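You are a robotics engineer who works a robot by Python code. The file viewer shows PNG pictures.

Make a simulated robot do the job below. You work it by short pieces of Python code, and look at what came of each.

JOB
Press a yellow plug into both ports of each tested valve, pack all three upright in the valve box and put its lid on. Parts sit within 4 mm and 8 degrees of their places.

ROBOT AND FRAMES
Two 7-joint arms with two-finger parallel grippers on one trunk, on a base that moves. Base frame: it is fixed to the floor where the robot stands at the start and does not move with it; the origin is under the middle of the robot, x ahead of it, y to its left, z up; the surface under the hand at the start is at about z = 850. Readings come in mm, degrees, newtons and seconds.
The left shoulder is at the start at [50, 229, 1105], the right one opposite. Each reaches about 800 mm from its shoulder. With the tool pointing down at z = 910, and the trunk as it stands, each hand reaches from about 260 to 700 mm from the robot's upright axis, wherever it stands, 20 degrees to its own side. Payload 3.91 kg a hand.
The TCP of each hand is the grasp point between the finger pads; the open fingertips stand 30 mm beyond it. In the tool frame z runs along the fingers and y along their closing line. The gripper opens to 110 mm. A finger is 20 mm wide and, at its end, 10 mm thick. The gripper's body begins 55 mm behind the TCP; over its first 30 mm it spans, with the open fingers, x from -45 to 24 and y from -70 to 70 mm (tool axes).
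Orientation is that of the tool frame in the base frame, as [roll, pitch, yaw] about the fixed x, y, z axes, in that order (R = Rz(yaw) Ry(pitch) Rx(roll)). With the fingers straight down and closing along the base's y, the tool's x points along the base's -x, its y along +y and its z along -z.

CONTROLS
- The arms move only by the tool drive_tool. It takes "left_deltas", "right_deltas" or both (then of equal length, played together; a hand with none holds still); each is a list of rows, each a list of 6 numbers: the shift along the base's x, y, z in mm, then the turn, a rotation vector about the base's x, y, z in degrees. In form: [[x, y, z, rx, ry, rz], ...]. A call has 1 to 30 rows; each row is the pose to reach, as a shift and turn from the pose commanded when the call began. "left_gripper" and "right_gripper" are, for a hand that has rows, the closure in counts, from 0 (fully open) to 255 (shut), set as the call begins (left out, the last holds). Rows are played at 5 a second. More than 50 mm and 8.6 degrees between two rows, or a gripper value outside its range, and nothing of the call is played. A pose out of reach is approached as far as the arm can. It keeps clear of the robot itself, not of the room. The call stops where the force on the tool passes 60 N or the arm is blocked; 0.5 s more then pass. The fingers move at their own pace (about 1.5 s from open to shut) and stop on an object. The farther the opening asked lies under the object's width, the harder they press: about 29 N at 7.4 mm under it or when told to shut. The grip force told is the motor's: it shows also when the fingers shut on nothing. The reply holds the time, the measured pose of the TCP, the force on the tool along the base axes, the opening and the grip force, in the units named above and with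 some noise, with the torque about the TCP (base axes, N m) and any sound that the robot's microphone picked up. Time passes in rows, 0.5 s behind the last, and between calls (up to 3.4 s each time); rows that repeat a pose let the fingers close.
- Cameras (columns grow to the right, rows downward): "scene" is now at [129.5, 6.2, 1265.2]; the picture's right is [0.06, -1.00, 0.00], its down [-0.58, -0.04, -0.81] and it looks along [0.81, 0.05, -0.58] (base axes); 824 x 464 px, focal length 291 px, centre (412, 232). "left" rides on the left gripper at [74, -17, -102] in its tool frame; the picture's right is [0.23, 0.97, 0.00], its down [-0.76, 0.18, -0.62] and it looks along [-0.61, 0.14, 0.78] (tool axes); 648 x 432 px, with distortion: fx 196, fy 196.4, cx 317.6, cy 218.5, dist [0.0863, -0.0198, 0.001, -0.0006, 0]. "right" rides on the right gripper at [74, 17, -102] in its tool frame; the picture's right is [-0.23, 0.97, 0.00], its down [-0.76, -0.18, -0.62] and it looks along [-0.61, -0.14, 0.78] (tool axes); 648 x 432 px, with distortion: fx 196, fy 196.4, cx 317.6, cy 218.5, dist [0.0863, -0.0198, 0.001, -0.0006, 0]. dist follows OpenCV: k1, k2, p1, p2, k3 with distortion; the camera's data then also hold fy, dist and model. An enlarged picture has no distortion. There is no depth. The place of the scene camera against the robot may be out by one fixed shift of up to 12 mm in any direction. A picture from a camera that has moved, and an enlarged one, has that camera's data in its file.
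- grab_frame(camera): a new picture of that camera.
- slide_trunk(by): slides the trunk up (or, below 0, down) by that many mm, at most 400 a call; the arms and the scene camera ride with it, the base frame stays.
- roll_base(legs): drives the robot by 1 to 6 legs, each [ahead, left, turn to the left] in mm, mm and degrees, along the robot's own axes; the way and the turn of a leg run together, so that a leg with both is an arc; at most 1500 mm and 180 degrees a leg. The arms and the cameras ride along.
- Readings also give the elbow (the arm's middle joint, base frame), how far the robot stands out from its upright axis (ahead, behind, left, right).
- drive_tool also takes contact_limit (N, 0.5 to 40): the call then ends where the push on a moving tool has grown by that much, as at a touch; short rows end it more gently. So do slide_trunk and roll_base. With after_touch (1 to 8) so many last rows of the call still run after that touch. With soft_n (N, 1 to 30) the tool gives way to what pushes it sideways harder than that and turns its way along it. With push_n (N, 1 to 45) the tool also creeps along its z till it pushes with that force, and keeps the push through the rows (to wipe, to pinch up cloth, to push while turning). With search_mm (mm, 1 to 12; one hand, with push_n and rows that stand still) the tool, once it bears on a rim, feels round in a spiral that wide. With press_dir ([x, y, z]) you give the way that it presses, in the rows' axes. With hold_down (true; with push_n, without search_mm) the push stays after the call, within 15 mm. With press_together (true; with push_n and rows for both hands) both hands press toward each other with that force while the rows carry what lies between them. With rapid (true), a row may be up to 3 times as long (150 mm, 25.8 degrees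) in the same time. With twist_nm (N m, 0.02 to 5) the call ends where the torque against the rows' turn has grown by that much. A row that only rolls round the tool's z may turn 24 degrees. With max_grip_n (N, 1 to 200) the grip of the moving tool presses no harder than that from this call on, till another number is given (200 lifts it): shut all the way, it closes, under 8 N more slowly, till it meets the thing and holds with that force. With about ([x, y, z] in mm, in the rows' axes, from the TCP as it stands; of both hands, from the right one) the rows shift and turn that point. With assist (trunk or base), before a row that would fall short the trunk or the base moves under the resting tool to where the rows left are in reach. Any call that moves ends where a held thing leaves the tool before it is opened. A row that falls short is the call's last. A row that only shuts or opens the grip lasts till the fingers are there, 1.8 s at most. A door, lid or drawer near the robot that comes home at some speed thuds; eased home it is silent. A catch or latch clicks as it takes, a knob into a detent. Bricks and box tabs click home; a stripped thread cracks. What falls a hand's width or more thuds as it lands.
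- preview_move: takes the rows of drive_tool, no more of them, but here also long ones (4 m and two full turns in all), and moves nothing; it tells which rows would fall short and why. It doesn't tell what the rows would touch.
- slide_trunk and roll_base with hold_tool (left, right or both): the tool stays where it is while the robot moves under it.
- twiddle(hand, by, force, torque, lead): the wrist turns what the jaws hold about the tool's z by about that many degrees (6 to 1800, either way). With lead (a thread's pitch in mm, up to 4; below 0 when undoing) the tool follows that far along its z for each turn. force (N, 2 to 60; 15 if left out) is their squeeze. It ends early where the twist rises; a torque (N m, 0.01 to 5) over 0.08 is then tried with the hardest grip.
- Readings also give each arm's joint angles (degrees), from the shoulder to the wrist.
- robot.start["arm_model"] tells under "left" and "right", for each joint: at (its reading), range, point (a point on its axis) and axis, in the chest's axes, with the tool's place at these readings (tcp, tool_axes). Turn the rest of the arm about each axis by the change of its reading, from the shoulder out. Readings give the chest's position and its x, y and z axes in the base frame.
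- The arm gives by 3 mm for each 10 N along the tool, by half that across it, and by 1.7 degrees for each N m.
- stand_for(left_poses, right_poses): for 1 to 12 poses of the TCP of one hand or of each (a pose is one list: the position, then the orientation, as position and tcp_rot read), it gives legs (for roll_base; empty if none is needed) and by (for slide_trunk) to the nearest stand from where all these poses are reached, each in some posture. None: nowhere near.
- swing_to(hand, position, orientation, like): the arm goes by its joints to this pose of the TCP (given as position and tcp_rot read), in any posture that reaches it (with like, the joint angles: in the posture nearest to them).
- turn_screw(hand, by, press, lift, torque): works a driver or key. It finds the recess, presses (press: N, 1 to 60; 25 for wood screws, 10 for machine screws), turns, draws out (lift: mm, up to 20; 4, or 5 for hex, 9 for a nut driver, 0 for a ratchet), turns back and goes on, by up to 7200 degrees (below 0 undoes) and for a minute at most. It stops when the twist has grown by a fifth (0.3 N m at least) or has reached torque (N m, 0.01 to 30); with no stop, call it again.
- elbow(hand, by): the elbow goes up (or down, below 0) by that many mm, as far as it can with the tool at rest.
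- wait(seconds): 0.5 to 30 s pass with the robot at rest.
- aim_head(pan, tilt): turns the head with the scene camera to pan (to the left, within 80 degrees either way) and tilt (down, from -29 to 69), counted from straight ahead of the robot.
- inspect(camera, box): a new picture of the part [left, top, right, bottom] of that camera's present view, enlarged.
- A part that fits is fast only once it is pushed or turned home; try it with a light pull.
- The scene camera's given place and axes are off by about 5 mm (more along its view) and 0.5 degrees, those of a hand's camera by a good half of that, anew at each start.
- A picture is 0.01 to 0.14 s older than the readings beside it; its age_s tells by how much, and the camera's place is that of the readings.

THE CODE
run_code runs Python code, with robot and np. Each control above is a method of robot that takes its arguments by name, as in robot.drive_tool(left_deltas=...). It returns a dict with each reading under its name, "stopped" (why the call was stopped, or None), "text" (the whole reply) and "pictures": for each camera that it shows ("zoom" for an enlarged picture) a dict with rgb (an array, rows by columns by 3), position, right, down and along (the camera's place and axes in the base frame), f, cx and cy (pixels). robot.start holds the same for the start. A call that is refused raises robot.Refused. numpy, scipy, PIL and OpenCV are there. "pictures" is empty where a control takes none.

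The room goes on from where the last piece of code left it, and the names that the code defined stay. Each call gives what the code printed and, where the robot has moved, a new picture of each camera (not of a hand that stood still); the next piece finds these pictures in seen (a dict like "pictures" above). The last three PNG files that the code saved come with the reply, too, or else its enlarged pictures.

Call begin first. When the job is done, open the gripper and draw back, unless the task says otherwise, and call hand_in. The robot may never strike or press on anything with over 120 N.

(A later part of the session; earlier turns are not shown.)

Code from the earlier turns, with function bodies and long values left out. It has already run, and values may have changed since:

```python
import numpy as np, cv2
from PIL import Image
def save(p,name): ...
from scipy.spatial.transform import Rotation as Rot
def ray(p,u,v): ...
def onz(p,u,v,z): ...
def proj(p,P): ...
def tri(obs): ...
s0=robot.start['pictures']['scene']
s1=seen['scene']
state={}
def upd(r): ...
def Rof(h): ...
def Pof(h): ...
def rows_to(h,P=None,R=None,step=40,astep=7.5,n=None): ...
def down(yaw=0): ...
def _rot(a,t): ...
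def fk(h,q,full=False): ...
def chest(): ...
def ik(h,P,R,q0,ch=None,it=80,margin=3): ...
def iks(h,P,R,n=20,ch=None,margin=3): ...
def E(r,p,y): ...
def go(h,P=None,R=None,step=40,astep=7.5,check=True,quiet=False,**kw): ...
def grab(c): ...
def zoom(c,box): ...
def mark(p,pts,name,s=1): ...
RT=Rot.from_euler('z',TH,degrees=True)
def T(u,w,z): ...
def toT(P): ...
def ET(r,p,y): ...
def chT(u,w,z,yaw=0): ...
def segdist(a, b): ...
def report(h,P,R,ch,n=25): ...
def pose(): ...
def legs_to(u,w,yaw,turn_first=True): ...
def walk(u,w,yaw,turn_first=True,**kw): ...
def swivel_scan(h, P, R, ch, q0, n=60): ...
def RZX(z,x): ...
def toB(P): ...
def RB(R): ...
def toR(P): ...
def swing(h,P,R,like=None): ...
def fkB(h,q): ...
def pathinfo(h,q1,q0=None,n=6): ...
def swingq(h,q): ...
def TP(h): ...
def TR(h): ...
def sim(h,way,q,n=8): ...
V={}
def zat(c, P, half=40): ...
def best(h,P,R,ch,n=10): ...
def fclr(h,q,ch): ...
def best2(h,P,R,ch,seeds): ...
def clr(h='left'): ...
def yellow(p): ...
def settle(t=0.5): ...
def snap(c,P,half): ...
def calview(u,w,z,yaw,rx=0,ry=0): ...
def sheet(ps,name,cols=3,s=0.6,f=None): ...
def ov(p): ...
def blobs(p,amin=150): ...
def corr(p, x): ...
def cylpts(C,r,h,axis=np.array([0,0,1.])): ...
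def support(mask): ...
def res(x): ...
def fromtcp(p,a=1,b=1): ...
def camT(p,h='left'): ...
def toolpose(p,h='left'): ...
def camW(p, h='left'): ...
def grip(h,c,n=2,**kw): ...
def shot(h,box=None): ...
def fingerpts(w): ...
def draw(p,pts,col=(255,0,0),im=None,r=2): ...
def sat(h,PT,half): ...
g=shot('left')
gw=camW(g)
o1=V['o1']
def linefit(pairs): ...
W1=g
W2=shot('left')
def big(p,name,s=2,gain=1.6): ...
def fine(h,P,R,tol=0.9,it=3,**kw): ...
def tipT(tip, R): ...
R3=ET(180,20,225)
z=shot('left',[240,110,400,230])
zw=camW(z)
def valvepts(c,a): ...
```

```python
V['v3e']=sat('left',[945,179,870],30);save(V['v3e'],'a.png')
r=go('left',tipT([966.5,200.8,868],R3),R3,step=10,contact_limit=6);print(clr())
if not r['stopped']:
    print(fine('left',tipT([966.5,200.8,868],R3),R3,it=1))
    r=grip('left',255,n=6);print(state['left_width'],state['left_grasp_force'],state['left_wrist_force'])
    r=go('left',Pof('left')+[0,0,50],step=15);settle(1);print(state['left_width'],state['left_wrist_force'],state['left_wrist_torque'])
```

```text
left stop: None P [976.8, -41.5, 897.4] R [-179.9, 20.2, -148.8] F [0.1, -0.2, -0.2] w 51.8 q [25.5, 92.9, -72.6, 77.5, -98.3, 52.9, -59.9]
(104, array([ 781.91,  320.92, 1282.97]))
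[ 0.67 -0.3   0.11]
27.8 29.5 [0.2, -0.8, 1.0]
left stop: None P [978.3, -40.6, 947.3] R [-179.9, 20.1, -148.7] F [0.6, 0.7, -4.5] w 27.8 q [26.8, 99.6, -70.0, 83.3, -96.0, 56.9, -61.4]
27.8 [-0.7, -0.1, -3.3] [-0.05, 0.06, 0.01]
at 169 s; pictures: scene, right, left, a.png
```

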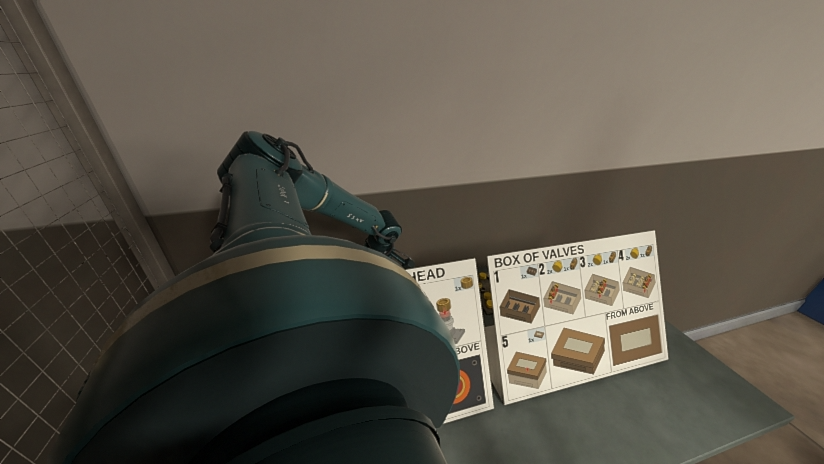

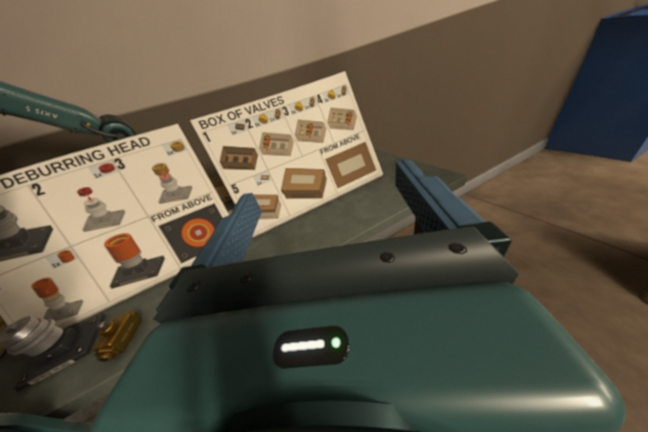

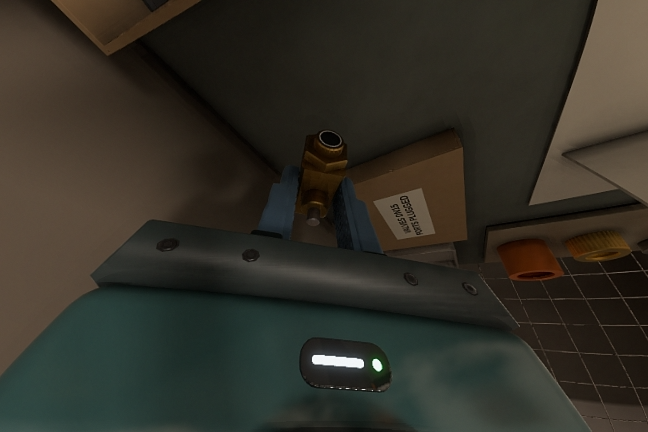

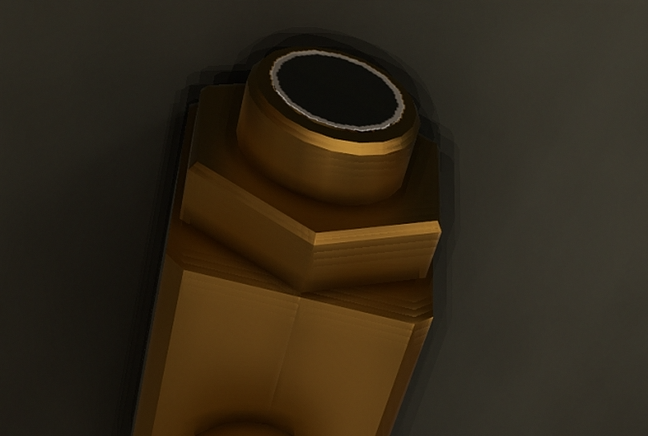

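```python
go('left',T(940,190,1100),R3,step=30);go('left',T(940,170,1240),ET(180,10,215),step=30);print(clr())
go('left',T(560,-40,1240),ET(180,20,170),step=35);print(clr())
Rs=ET(180,20,170)
print(robot.preview_move(left_deltas=rows_to('left',tipT([540,-60,868],Rs),Rs))['text'])
```

```text
left stop: None P [956.4, -40.5, 1097.4] R [-179.9, 20.1, -148.8] F [0.6, 0.2, -4.3] w 27.8 q [36.5, 115.2, -60.5, 96.1, -90.6, 75.4, -65.5]
left stop: None P [953.5, -60.6, 1240.5] R [179.7, 10.0, -159.1] F [0.0, 0.8, -4.5] w 27.8 q [37.4, 118.6, -39.3, 84.7, -78.0, 94.3, -88.3]
(284, array([ 736.47,  392.44, 1401.6 ]))
left stop: None P [536.8, -167.4, 1239.8] R [-179.9, 20.0, 156.4] F [-0.5, 0.3, -4.7] w 27.8 q [-24.4, 138.7, 40.7, 122.5, -66.1, 84.3, -52.5]
(-379, array([ 686.43,  196.17, 1496.54]))
left hand would fall short: row 7, 8, 9 (row 7: joint 1, 2 at its end (1 is at the shoulder); short by 22.0 mm and 0.0 degrees; another posture of the arm reaches the last pose; with assist the robot looks for a place from which the rows are in reach)
at 175 s; pictures: scene, left
```

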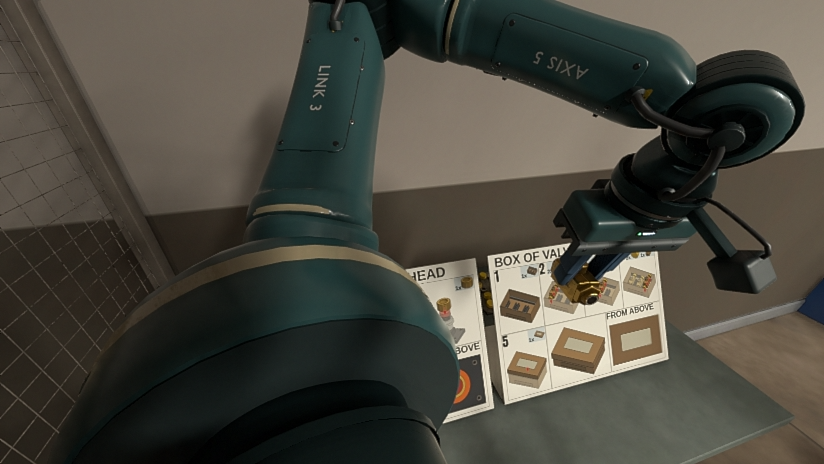

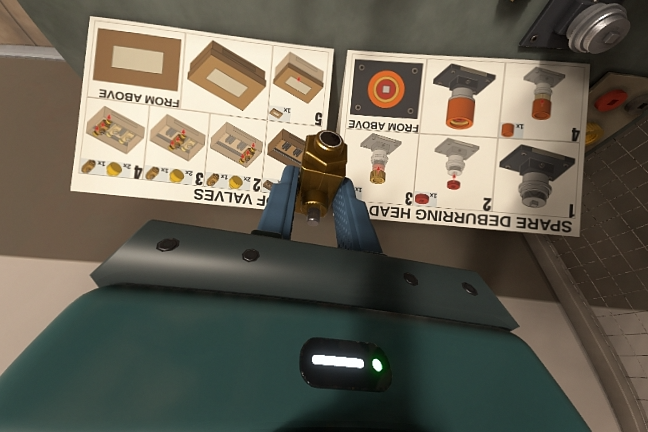

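```python
walk(110,100,-80)
print(TP('left'))
for tgt,yaw in(([540,-100,868],170),([540,-50,868],170),([540,0,868],170),([540,-150,868],170)):
    Rs=ET(180,20,yaw)
    rows=rows_to('left',tipT(tgt,Rs)+[0,0,300],Rs)
    rows+=[list(np.array(rows[-1])+[0,0,-30*i,0,0,0]) for i in range(1,11)]
    print(tgt,robot.preview_move(left_deltas=rows)['text'])
```

```text
walk stop: None pose [105.18  97.92 -80.1 ] dt 2.4 chest [128.0, 67.1, 1282.4]
[ 429.44 -223.62 1239.9 ]
[540, -100, 868] left hand would fall short: row 6, 7, 8, 9, 10, 11, 12, 13 (row 6: joint 4 at its end (1 is at the shoulder); short by 18.0 mm and 0.0 degrees; another posture of the arm reaches the last pose; with assist the robot looks for a place from which the rows are in reach)
[540, -50, 868] left hand would fall short: row 5, 6, 7, 8, 9, 10, 11, 12, 13, 14, 15, 16 (row 5: joint 4 at its end (1 is at the shoulder); short by 30.0 mm and 0.0 degrees; another posture of the arm reaches the last pose; with assist the robot looks for a place from which the rows are in reach)
[540, 0, 868] left hand would fall short: row 4, 5, 6, 7, 8, 9, 10, 11, 12, 13, 14, 15, 16, 17 (row 4: joint 4 at its end (1 is at the shoulder); short by 12.0 mm and 0.0 degrees; another posture of the arm reaches the last pose; with assist the robot looks for a place from which the rows are in reach)
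[540, -150, 868] left hand would fall short: row 14 (row 14: joint 1, 2 at its end (1 is at the shoulder); short by 3.0 mm and 0.0 degrees; another posture of the arm reaches the last pose; with assist the robot looks for a place from which the rows are in reach)
at 177 s; pictures: scene, right, left
```

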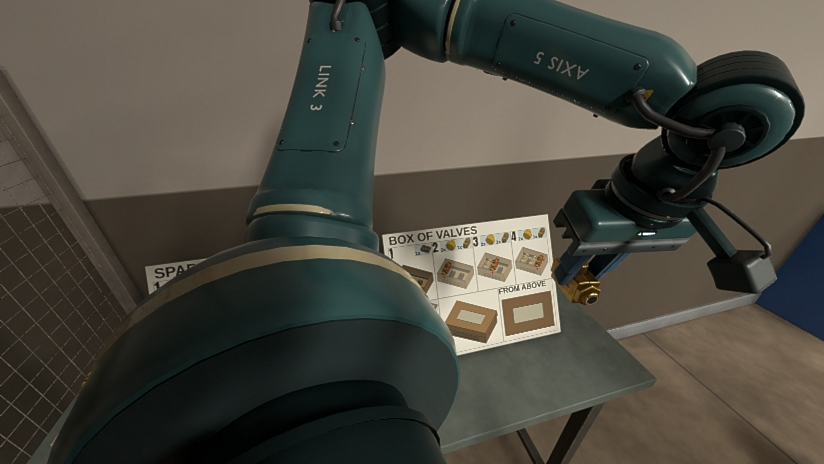

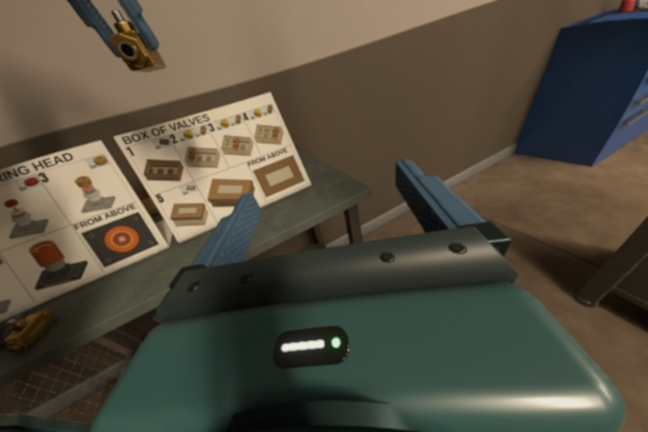

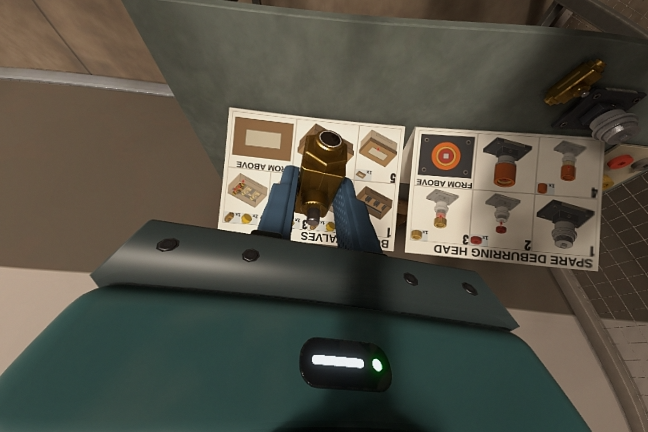

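```python
def via(h,way,step=40,astep=7.5):
    P0=Pof(h);R0=Rof(h);Pa,Ra=P0,R0;rows=[]
    for P,R in way:
        P=np.array(P,float);rv=(R*Ra.inv()).as_rotvec(degrees=True)
        n=max(1,int(np.ceil(max(np.linalg.norm(P-Pa)/step,np.linalg.norm(rv)/astep))))
        for i in range(1,n+1):
            Ri=Rot.from_rotvec(rv*i/n,degrees=True)*Ra
            rows.append([float(v) for v in np.r_[Pa+(P-Pa)*i/n-P0,(Ri*R0.inv()).as_rotvec(degrees=True)]])
        Pa,Ra=P,R
    return rows
for tgt,yaw in(([545,-50,868],270),([545,0,868],270),([545,-100,868],225),([545,-60,868],240)):
    Rs=ET(180,20,yaw)
    rows=via('left',[(tipT(tgt,Rs)+[0,0,300],Rs),(tipT(tgt,Rs)-[0,0,10],Rs)])
    print(tgt,yaw,robot.preview_move(left_deltas=rows)['text'])
```

```text
[545, -50, 868] 270 every row is in reach
[545, 0, 868] 270 every row is in reach
[545, -100, 868] 225 left hand would fall short: row 16 (row 16: joint 1, 2 at its end (1 is at the shoulder); short by 6.0 mm and 0.0 degrees; another posture of the arm reaches the last pose; with assist the robot looks for a place from which the rows are in reach)
[545, -60, 868] 240 every row is in reach
at 177 s; pictures: scene
```

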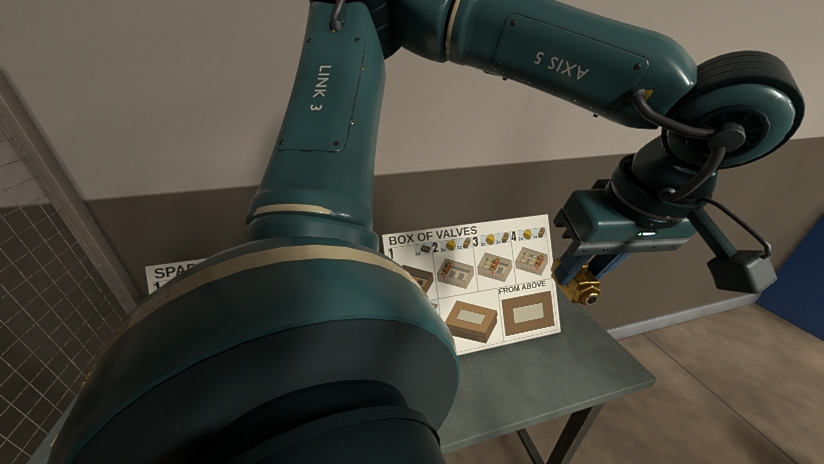

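```python
def run(h,way,step=40,astep=7.5,check=True,quiet=False,**kw):
    rows=via(h,way,step,astep)
    assert len(rows)<=30,len(rows)
    if check:
        pv=robot.preview_move(**{h+'_deltas':rows})['text']
        if 'every row' not in pv: raise RuntimeError('NOT MOVED '+pv)
    r=upd(robot.drive_tool(**{h+'_deltas':rows},**kw))
    if not quiet: print(h,'stop:',r['stopped'],'T',TP(h),TR(h),'F',state[h+'_wrist_force'],'w',state[h+'_width'],'q',state[h+'_joint angles'])
    return r
Rs=ET(180,20,270);Ps=tipT([545,-30,868],Rs)
run('left',[(Ps+[0,0,300],Rs),(Ps+[0,0,20],Rs)],step=30,astep=6)
r=run('left',[(Ps-[0,0,5],Rs)],step=3,contact_limit=4);settle();print(state['left_wrist_force'],TP('left')-toT(Ps))
```

```text
left stop: None T [543.65 -40.49 913.9 ] [-179.9   20.   -90.2] F [0.5, -0.1, -3.2] w 27.8 q [1.7, 87.3, -40.9, 120.7, -105.4, 76.6, 25.0]
left stop: stopped in row 8 (left hand): the force on the tool changed by as much as was asked; the commanded pose now lies on the row's line, as far along as the tool got T [547.   -39.46 896.2 ] [-179.9   20.   -90.2] F [-0.2, -0.1, -2.8] w 27.8 q [1.1, 84.8, -41.7, 118.1, -107.5, 76.1, 24.1]
[-0.4, 0.0, -3.9] [2.   0.8  0.01]
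at 186 s; pictures: scene, right, left
```

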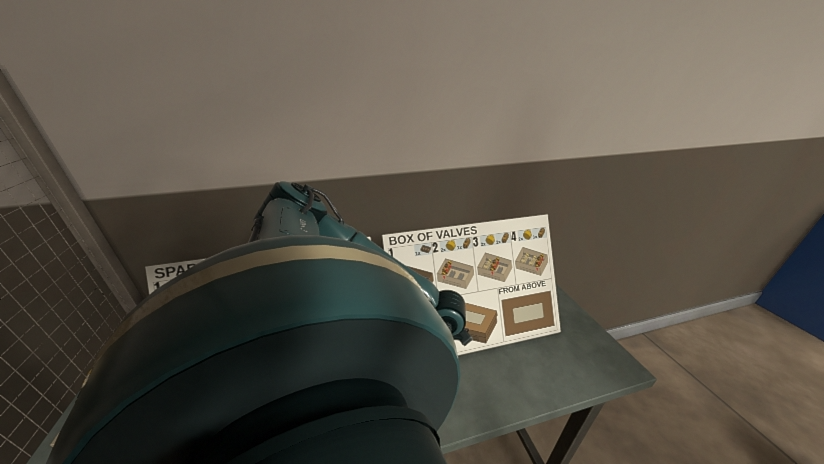

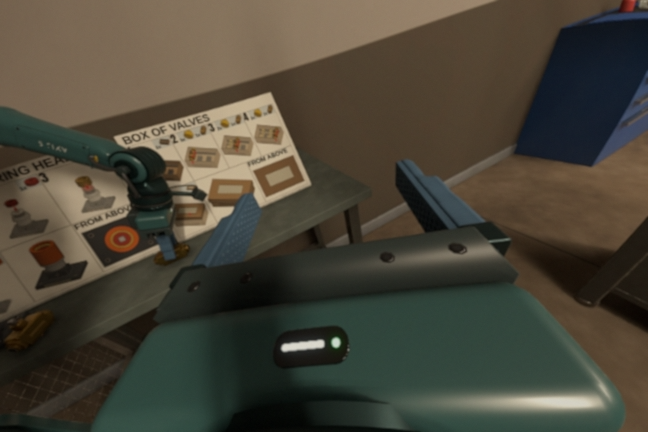

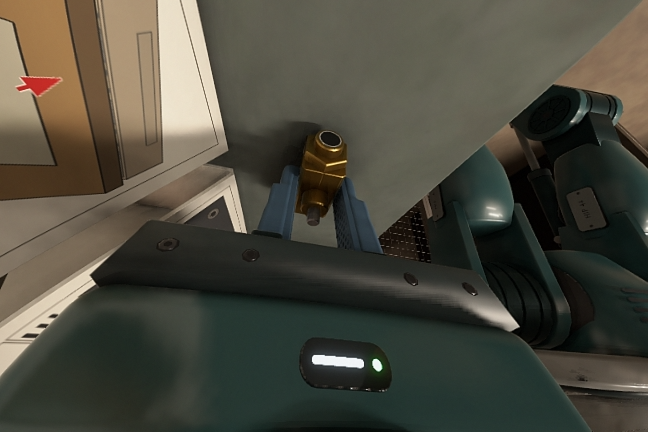

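```python
def nudge(h,d,n=1,hold=2,**kw):
    d=np.array(d,float);rows=[[float(v) for v in np.r_[d*i/n,0,0,0]] for i in range(1,n+1)];rows+=[rows[-1]]*hold
    return upd(robot.drive_tool(**{h+'_deltas':rows},**kw))
nudge('left',[0,0,-1.5]);print(state['left_wrist_force'],TP('left'))
grip('left',130,n=4);print(state['left_width'])
run('left',[(Pof('left')+[0,0,120],Rs)],step=30)
V['s3']=sat('left',[547,-29,875],45);z=V['s3']
Image.fromarray(draw(camW(z),valvepts([547,-29,883.4],90))).save('a.png')
run('left',[(T(500,-200,1150),ET(180,0,200))],step=35);print(toT(fkB('left',state['left_joint angles'])[2][3]))
```

```text
[-0.3, 0.4, -0.6] [547.03 -39.56 896.1 ]
53.7
left stop: None T [ 548.56  -39.08 1014.  ] [-179.9   19.9  -90.2] F [-0.6, 0.0, 0.4] w 53.7 q [7.7, 105.3, -37.5, 130.3, -88.6, 76.0, 22.6]
left stop: None T [ 496.59 -200.64 1151.2 ] [ 179.5   -0.3 -160.1] F [-0.1, -0.2, -0.7] w 53.7 q [50.6, 68.5, -31.8, 121.3, -90.7, 114.6, -34.3]
[ 640.71   30.8  1217.38]
at 192 s; pictures: scene, right, left, a.png
```

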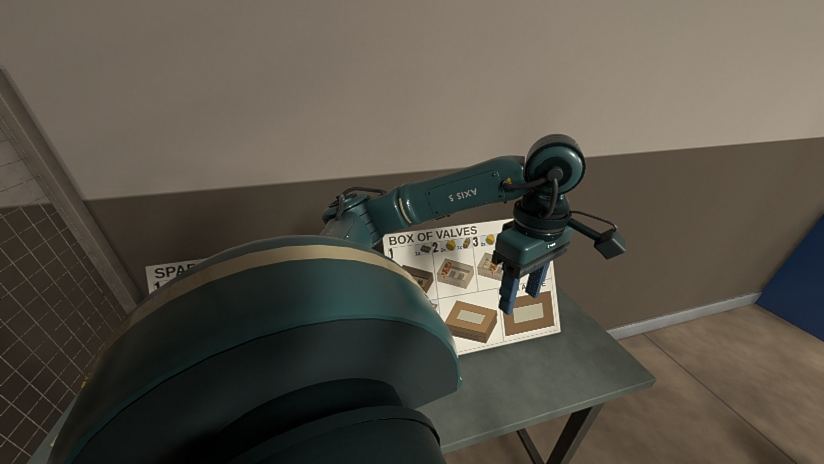

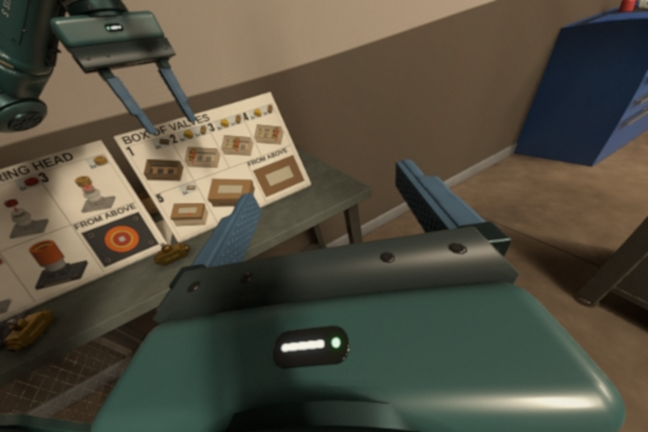

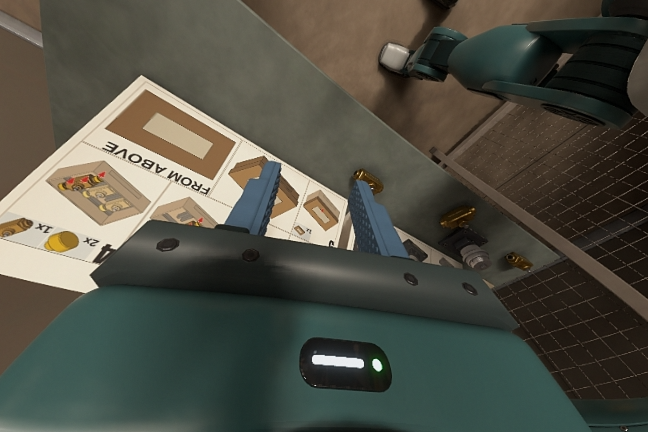

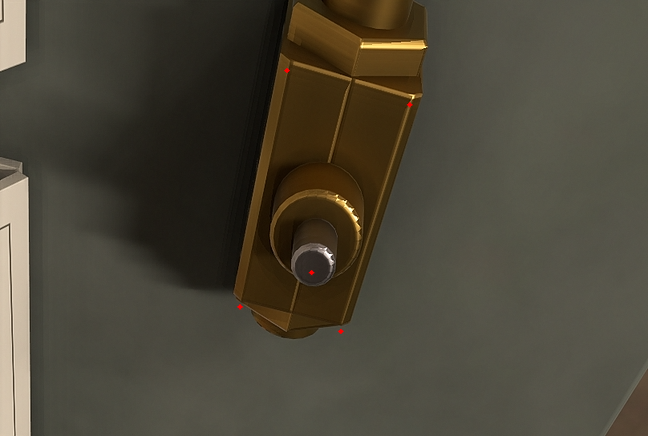

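```python
run('left',[(toB([320,230,1100]),RB(E(180,0,225)))])
run('right',[(toB([400,-200,1080]),RB(RZX([.7,0,-.7],[0,0,1]))),(toB([290,-200,1050]),RB(E(180,0,0)))])
print(state['stands out'],toR(state['left_elbow']),toR(state['right_elbow']))
```

```text
left stop: None T [ 387.28 -177.75 1099.4 ] [-179.8   -0.1  145. ] F [0.2, 0.2, -1.0] w 53.7 q [61.2, 61.2, -56.7, 135.5, -94.1, 104.5, -65.2]
Traceback (most recent call last):
  File "code60", line 2, in <module>
    run('right',[(toB([400,-200,1080]),RB(RZX([.7,0,-.7],[0,0,1]))),(toB([290,-200,1050]),RB(E(180,0,0)))])
    ~~~^^^^^^^^^^^^^^^^^^^^^^^^^^^^^^^^^^^^^^^^^^^^^^^^^^^^^^^^^^^^^^^^^^^^^^^^^^^^^^^^^^^^^^^^^^^^^^^^^^^^
  File "code58", line 6, in run
    if 'every row' not in pv: raise RuntimeError('NOT MOVED '+pv)
                              ^^^^^^^^^^^^^^^^^^^^^^^^^^^^^^^^^^^
RuntimeError: NOT MOVED right hand would fall short: row 7, 8, 9, 10, 11, 12, 13, 14, 15, 16 (row 7: joint 4 at its end (1 is at the shoulder); short by 13.0 mm and 6.0 degrees; another posture of the arm reaches the last pose; with assist the robot looks for a place from which the rows are in reach)
at 194 s; pictures: scene, right, left
```

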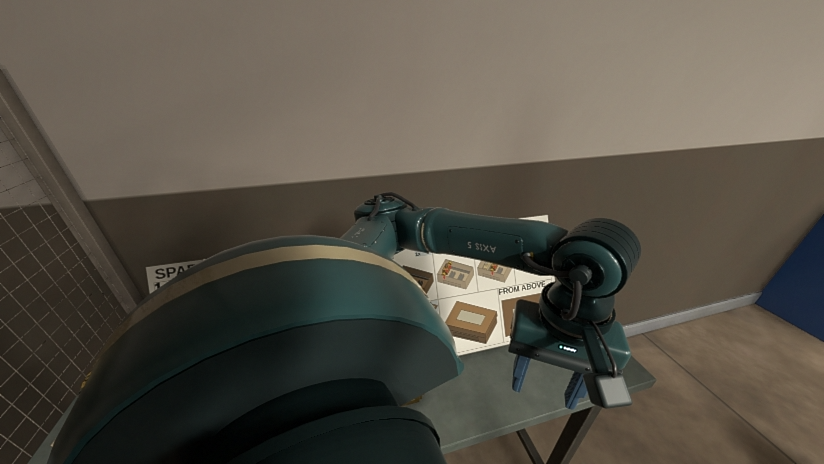

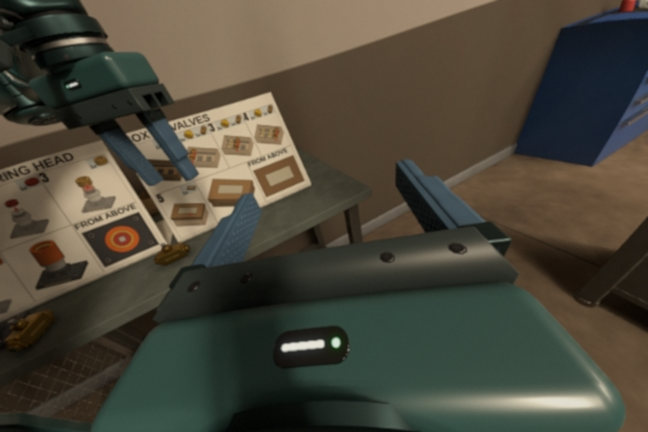

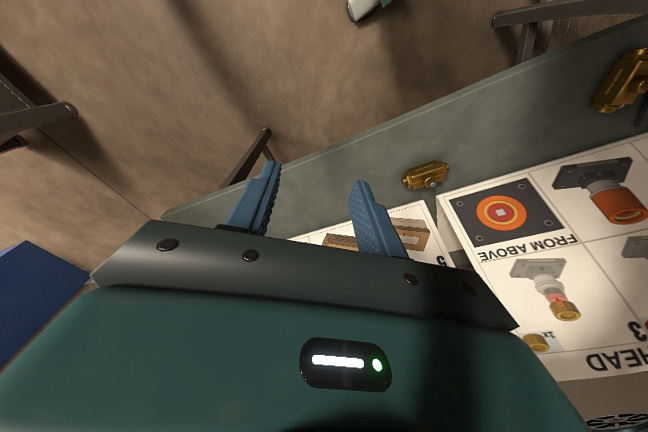

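```python
def wway(h,P,R,n=6,P0=None,R0=None):
    P0=Pof(h) if P0 is None else P0;R0=Rof(h) if R0 is None else R0
    W0=P0-190*R0.as_matrix()[:,2];W1=np.array(P,float)-190*R.as_matrix()[:,2];rv=(R*R0.inv()).as_rotvec();out=[]
    for t in np.linspace(0,1,n+1)[1:]:
        Ri=Rot.from_rotvec(rv*t)*R0;out.append((W0+(W1-W0)*t+190*Ri.as_matrix()[:,2],Ri))
    return out
run('right',wway('right',toB([320,-200,1030]),RB(E(180,0,20))))
print(state['stands out'],toR(state['left_elbow']),toR(state['right_elbow']))
for u,w,yaw in((200,100,0),(200,200,0),(250,100,-20),(150,150,-30)):
    ch=chT(u,w,1282,yaw);o=swivel_scan('left',T(513,503,897),ET(180,0,270),ch,[60,50,-60,120,-90,90,-20])
    o.sort(key=lambda x:x[2][2]);print(u,w,yaw)
    for x in o[::max(1,len(o)//6)]: print('   ',x[1].round(),x[2].round())
```

```text
right stop: None T [ -36.35 -251.12 1029.9 ] [-179.8   -0.1  -60.2] F [-0.3, 0.1, 0.4] w 110.1 q [109.7, 54.0, -126.1, 134.1, 84.3, -67.6, -122.2]
[416.0, 295.0, 558.0, 539.0] [ 202.39  496.62 1212.6 ] [ 237.56 -464.82 1338.9 ]
200 100 0
    [  -7.   20.   21.  113. -157.  112. -101.] [234. 443. 994.]
    [ -14.   43.    8.  113. -136.   98.  -80.] [ 216.  542. 1058.]
    [ -13.   67.  -10.  113. -121.   79.  -65.] [ 241.  612. 1155.]
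    [   7.   80.  -39.  113. -114.   66.  -58.] [ 274.  632. 1216.]
    [  35.   83.  -70.  113. -111.   61.  -56.] [ 289.  634. 1238.]
    [  59.   83.  -96.  113. -110.   58.  -54.] [ 298.  634. 1251.]
    [  87.   82. -127.  113. -108.   54.  -53.] [ 311.  633. 1267.]
200 200 0
    [  -8.   22.    2.  121. -157.  112.  -80.] [230. 543. 994.]
    [  -6.   41.  -11.  121. -140.  101.  -62.] [ 244.  631. 1046.]
    [   4.   59.  -30.  121. -129.   87.  -49.] [ 279.  689. 1115.]
    [  23.   68.  -55.  121. -123.   77.  -41.] [ 311.  711. 1167.]
    [  42.   71.  -77.  121. -121.   70.  -37.] [ 332.  716. 1197.]
    [  65.   71. -103.  121. -118.   64.  -33.] [ 355.  716. 1228.]
    [  87.   67. -129.  121. -116.   56.  -28.] [ 383.  709. 1263.]
250 100 -20
    [ 108.  142. -138.  126. -124.   71.  -74.] [ 239.  563. 1195.]
    [  90.  128. -135.  126. -120.   55.  -63.] [ 291.  597. 1267.]
    [  70.  119. -126.  126. -120.   42.  -53.] [ 349.  606. 1318.]
    [  48.  113. -112.  126. -122.   32.  -43.] [ 398.  601. 1347.]
    [  26.  111.  -97.  126. -127.   25.  -33.] [ 437.  591. 1364.]
    [  10.  111.  -85.  126. -133.   20.  -23.] [ 464.  581. 1373.]
    [  -8.  112.  -72.  126. -146.   16.   -7.] [ 494.  568. 1380.]
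150 150 -30
    [ 118.  142. -138.  121. -124.   79.  -68.] [ 237.  599. 1158.]
    [  93.  123. -134.  121. -116.   56.  -54.] [ 304.  633. 1260.]
    [  62.  113. -117.  121. -113.   40.  -44.] [ 371.  625. 1323.]
    [  30.  109.  -94.  121. -114.   29.  -35.] [ 420.  604. 1354.]
    [   3.  110.  -75.  121. -118.   20.  -25.] [ 457.  581. 1372.]
    [ -21.  114.  -58.  121. -133.   12.   -3.] [ 496.  549. 1384.]
    [ -32.  118.  -52.  121. -160.    8.   27.] [ 517.  527. 1387.]
at 198 s; pictures: scene, right
```

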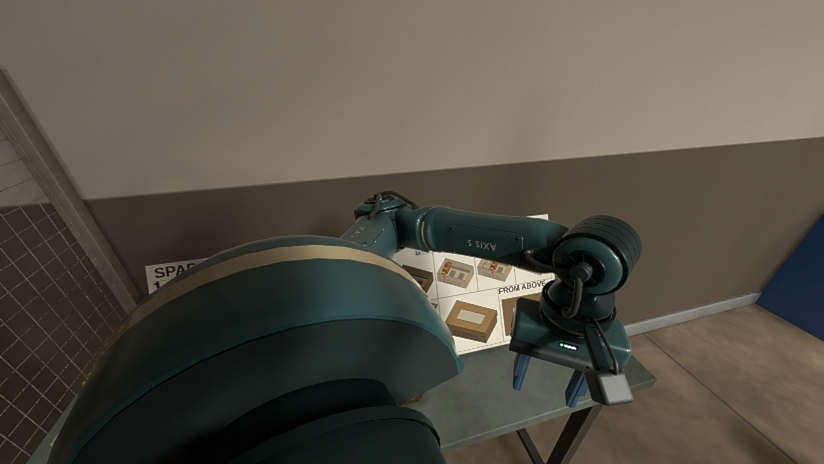

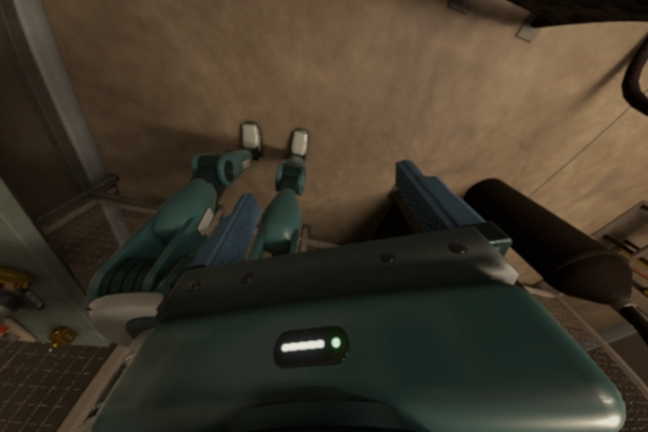

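```python
walk(120,20,0,turn_first=False)
walk(190,20,0)
robot.aim_head(pan=20,tilt=42)
print(TP('left'),TR('left'),toT(state['left_elbow']))
run('left',[(T(505,490,1060),ET(180,0,240))]);print(toT(state['left_elbow']))
V['v1a']=sat('left',[513,503,875],45);save(V['v1a'],'a.png')
```

```text
walk stop: None pose [122.87  17.1   -0.9 ] dt 4.3 chest [124.7, -12.5, 1281.9]
walk stop: None pose [191.47  19.95  -0.2 ] dt 1.9 chest [189.5, -24.0, 1281.6]
[ 508.36  246.99 1099.1 ] [-179.8   -0.2 -135. ] [ 392.51  513.65 1214.  ]
left stop: None T [ 505.51  490.44 1058.6 ] [ 179.9   -0.1 -120.1] F [0.5, -0.7, 1.3] w 53.7 q [47.4, 99.9, -58.7, 115.2, -88.5, 77.5, -103.0]
[ 221.94  557.02 1313.7 ]
at 208 s; pictures: scene, right, left, a.png
```

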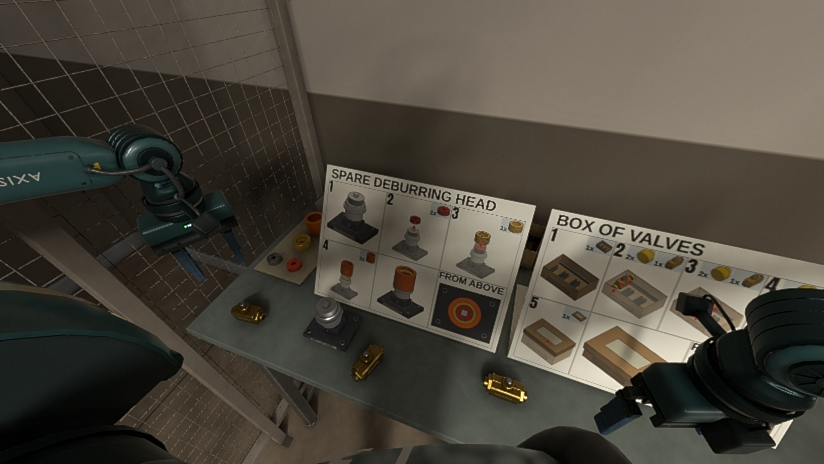

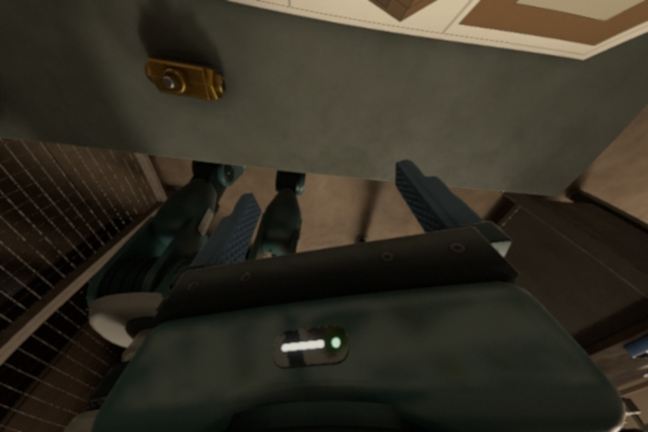

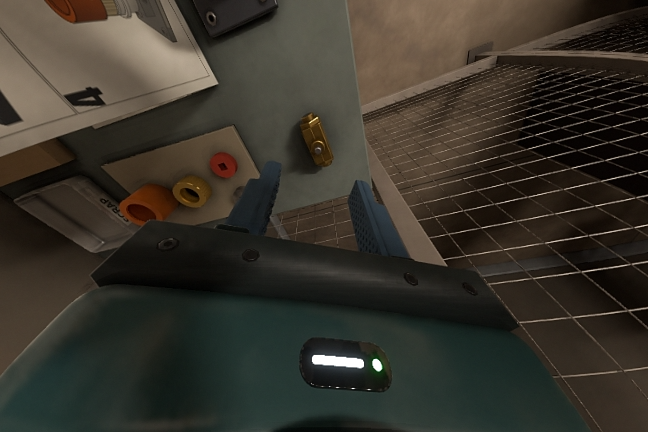

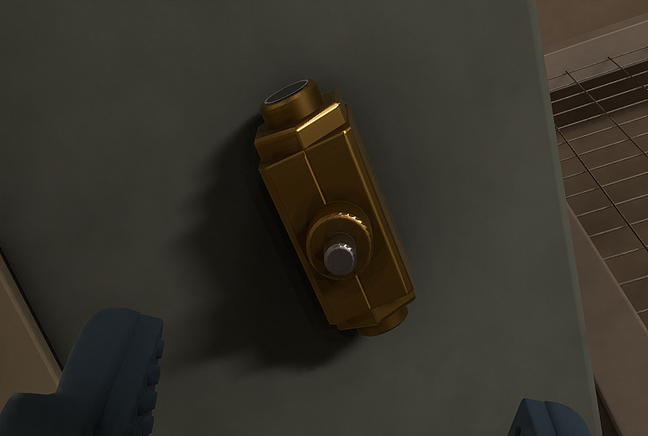

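```python
def vpose(z,cs,stem,h='left'):
    w=camW(z,h);C=np.array([onz(w,*uv,883.4) for uv in cs]);S=onz(w,*stem,904)
    dv=(C[2]+C[3]-C[0]-C[1])/2;a=np.degrees(np.arctan2(dv[1],dv[0]))
    print('centre',C.mean(0),'stem',S,'angle',a,'len',np.linalg.norm(dv));return (C.mean(0)[:2]+S[:2])/2,a
c1,a1=vpose(V['v1a'],[(264,168),(344,130),(411,293),(336,323)],(339,260))
R1=ET(180,0,a1+180)
run('left',[(T(*c1,960),R1)],left_gripper=135);print(fine('left',T(*c1,960),R1),toT(state['left_elbow']))
z=sat('left',[*c1,880],45);Image.fromarray(draw(camW(z),valvepts([*c1,883.4],a1))).save('a.png')
```

```text
centre [508.85 510.93 883.4 ] stem [509.49 511.24 904.  ] angle 96.85829087589991 len 49.446437571332694
left stop: None T [508.05 513.2  961.7 ] [-179.7    0.1  -82.8] F [-0.8, 0.1, -0.1] w 51.5 q [39.4, 93.9, -66.7, 106.6, -95.4, 62.9, -67.9]
[ 0.25 -0.12  2.  ] [ 245.54  557.77 1286.2 ]
at 212 s; pictures: scene, left, a.png
```

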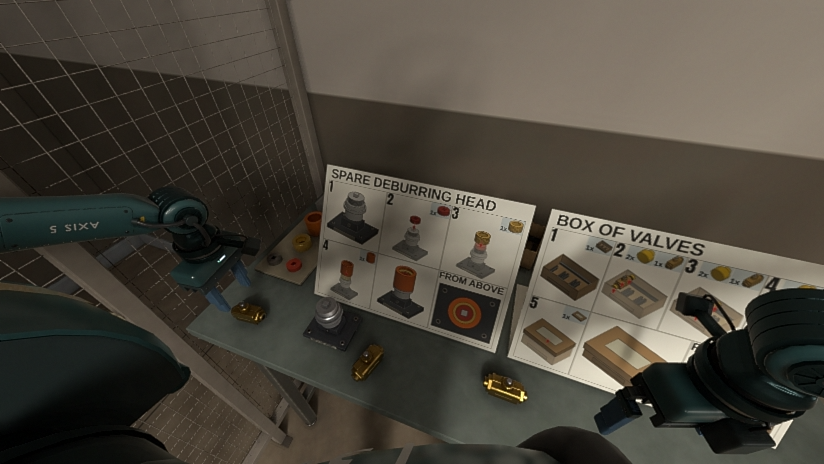

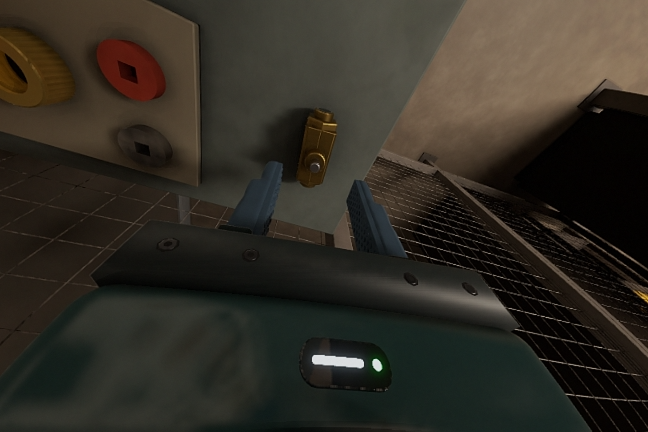

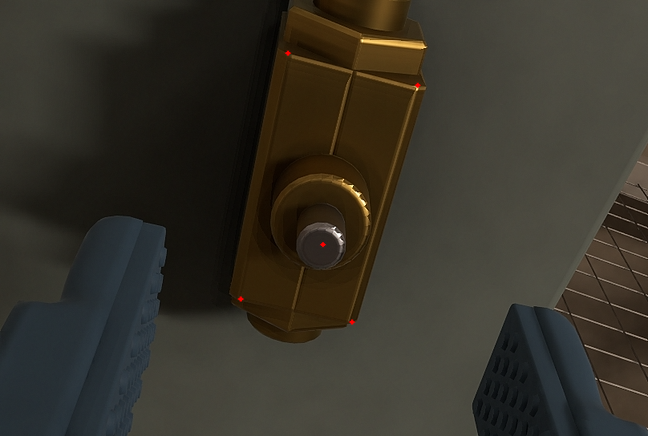

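```python
def pick(h,c,R,z=897,lift=60):
    r=run(h,[(T(*c,z),R)],step=10,contact_limit=6)
    assert not r['stopped']
    grip(h,255,n=5);print('gripped',state[h+'_width'],state[h+'_grasp_force'],TP(h),state[h+'_wrist_force']);zg=TP(h)[2]
    run(h,[(Pof(h)+[0,0,lift],R)],step=15,quiet=True);settle();print('lifted',state[h+'_width'],state[h+'_wrist_force']);return zg
def setdown(h,c,R,zg,op=135,up=100):
    run(h,[(T(*c,zg+15),R)],step=25,quiet=True)
    r=run(h,[(T(*c,zg-6),R)],step=2.5,contact_limit=4,quiet=True);assert r['stopped'],'no touch'
    for i in range(3):
        nudge(h,[0,0,-1.0])
        if state[h+'_wrist_force'][2]>-1.5:break
    P=TP(h);print('down',P,TR(h),state[h+'_wrist_force'])
    grip(h,op,n=4);run(h,[(Pof(h)+[0,0,up],R)],step=25,quiet=True);return P
zg=pick('left',c1,R1,lift=150)
Rp=ET(180,0,270)
run('left',[(T(520,300,1050),Rp),(T(535,100,1000),Rp)],step=30)
p1=setdown('left',[535,100],Rp,zg)
```

```text
left stop: None T [508.66 509.44 896.1 ] [-179.7   -0.3  -83.3] F [0.7, 0.0, 0.3] w 51.5 q [34.7, 87.2, -70.2, 100.2, -99.8, 55.3, -67.7]
gripped 27.5 28.7 [508.66 509.44 896.1 ] [0.9, -0.6, 0.2]
lifted 27.5 [1.0, -0.3, -4.4]
left stop: None T [ 539.25   98.99 1000.6 ] [179.8   0.4 -89.6] F [0.5, -0.2, -3.7] w 27.5 q [59.0, 30.2, -75.1, 118.1, -114.3, 100.9, -7.5]
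down [534.06  98.74 895.7 ] [-179.8   -0.3  -90. ] [0.0, 0.4, -1.3]
at 230 s; pictures: scene, left
```

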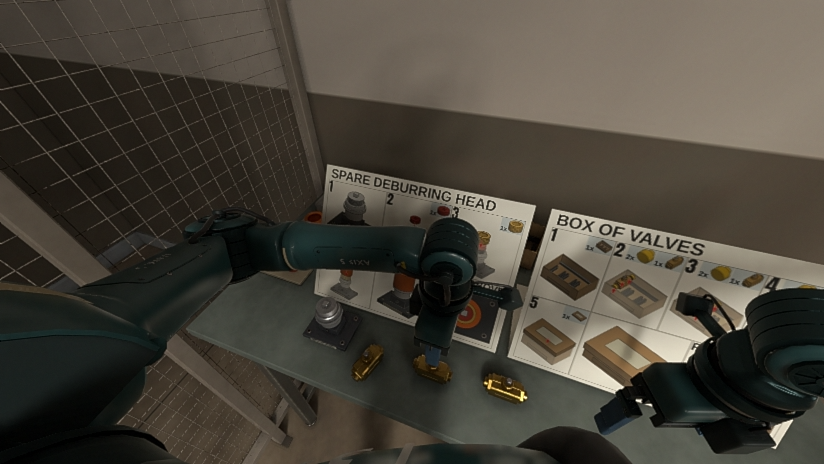

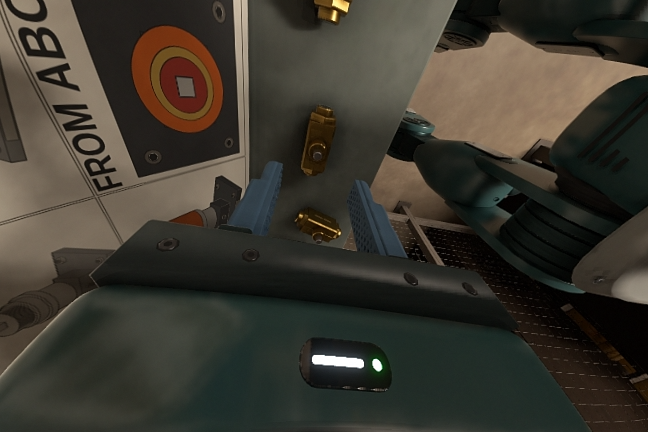

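```python
V['v1b']=sat('left',[534,99,875],45)
run('left',[(T(515,215,1040),ET(180,0,190))])
V['v2a']=sat('left',[514,217,875],45);save(V['v2a'],'a.png');save(V['v1b'],'b.png')
sc=zoom('scene',[290,285,540,420]);save(sc,'c.png')
print(toT(tri([(s0,343,216),(seen['scene'],329,304)])[0]))
```

```text
left stop: None T [ 512.83  212.87 1037.4 ] [ 179.9    0.1 -169.9] F [-0.2, 0.4, 0.4] w 51.8 q [66.5, 56.4, -76.6, 133.2, -103.9, 94.2, -95.0]
[561.54 318.83 945.78]
at 234 s; pictures: scene, left, a.png, b.png, c.png
```

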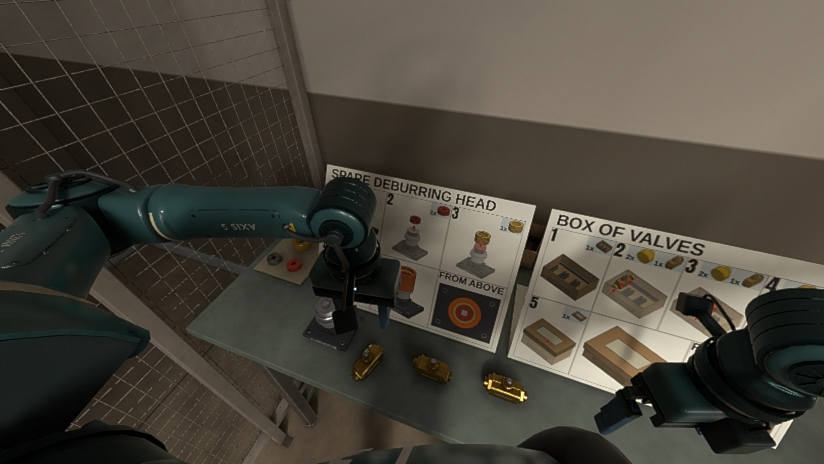

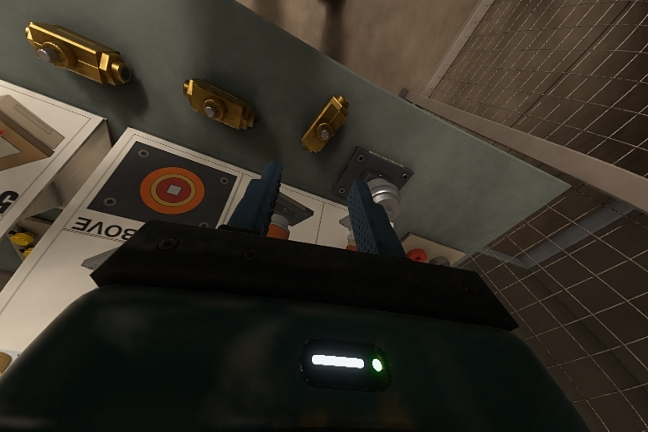

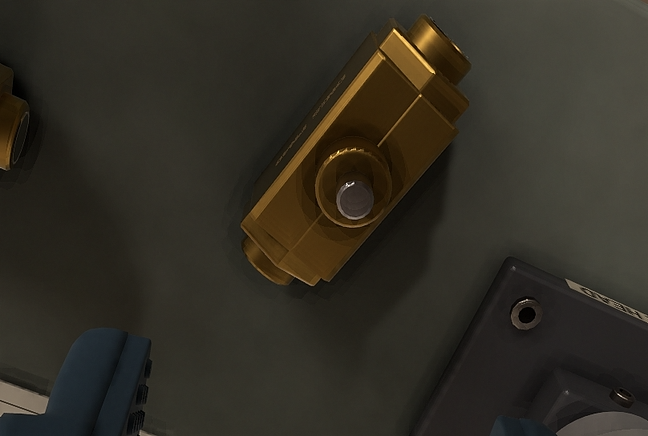

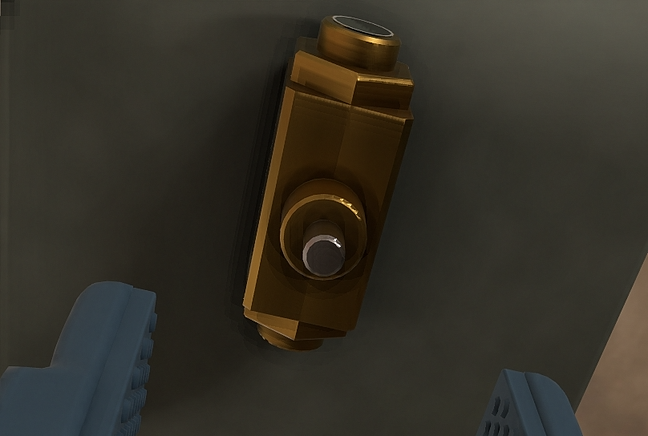

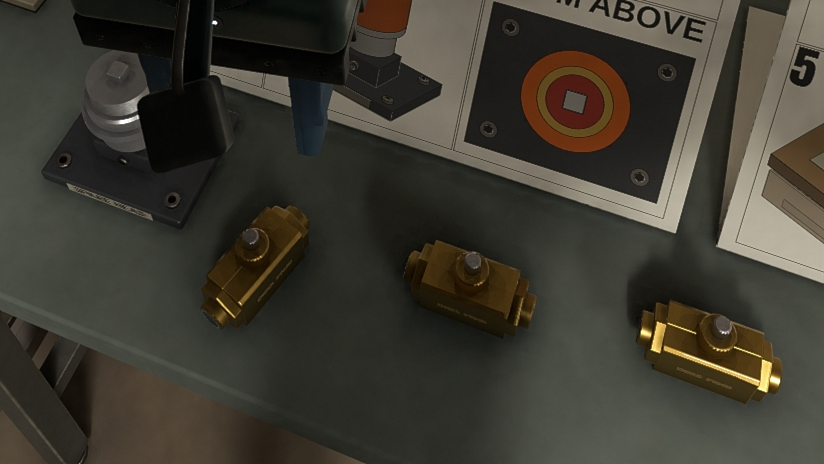

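```python
c2,a2=vpose(V['v2a'],[(380,51),(454,131),(325,281),(252,215)],(354,201))
c1,a1=vpose(V['v1b'],[(295,90),(406,119),(350,330),(251,309)],(324,256))
c3,a3=vpose(V['s3'],[(288,64),(411,97),(344,323),(243,300)],(314,266))
run('left',[(T(480,330,1130),ET(180,0,220))])
print(state['right_joint angles'])
RC=[]
def rview(u,w,z,yaw,tgt,rx=0,ry=0):
    try: run('right',[(T(u,w,z),RT*E(rx,ry,0)*E(180,0,yaw))],quiet=True)
    except RuntimeError as e: print(e);return
    RC.append(sat('right',[*tgt,885],42));print(TP('right'),TR('right'),state['right_joint angles'],toT(state['right_elbow']))
rview(540,-30,1010,0,c3)
rview(540,-30,1010,90,c3)
rview(540,-30,1010,180,c3)
rview(540,-30,1010,270,c3)
sheet(RC,'a.png',cols=2,s=1)
```

```text
centre [503.74 220.41 883.4 ] stem [504.31 220.81 904.  ] angle -17.187819517763202 len 48.953759147586254
centre [533.28 101.68 883.4 ] stem [533.4  102.04 904.  ] angle 89.88636394175613 len 49.05384215433083
centre [546.83 -30.55 883.4 ] stem [546.74 -30.33 904.  ] angle 90.44437183060718 len 48.58838549474212
left stop: None T [ 477.29  329.87 1133.2 ] [-180.     0.  -140.2] F [0.7, 0.2, -0.5] w 51.8 q [73.6, 85.2, -62.7, 138.6, -82.5, 98.2, -86.6]
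[109.6, 54.0, -126.1, 134.1, 84.3, -67.6, -122.2]
[ 543.12  -28.68 1006.6 ] [-179.8    0.     0. ] [99.6, 21.5, -115.7, 115.2, 88.8, -66.0, -88.1] [ 531.08 -305.85 1319.  ]
NOT MOVED right hand would fall short: row 13 (row 13: joint 7 at its end (1 is at the shoulder); short by 0.0 mm and 4.0 degrees; another posture of the arm reaches the last pose; with assist the robot looks for a place from which the rows are in reach)
NOT MOVED right hand would fall short: row 12, 13, 14, 15, 16, 17, 18, 19, 20, 21, 22, 23, 24 (row 12: joint 7 at its end (1 is at the shoulder); short by 0.0 mm and 5.0 degrees; another posture of the arm reaches the last pose; with assist the robot looks for a place from which the rows are in reach)
[ 536.07  -31.85 1013.4 ] [179.8  -0.2 -89.6] [100.0, 22.1, -115.0, 116.8, 89.2, -67.1, 2.4] [ 528.87 -306.91 1322.7 ]
at 240 s; pictures: scene, right, left, a.png
```

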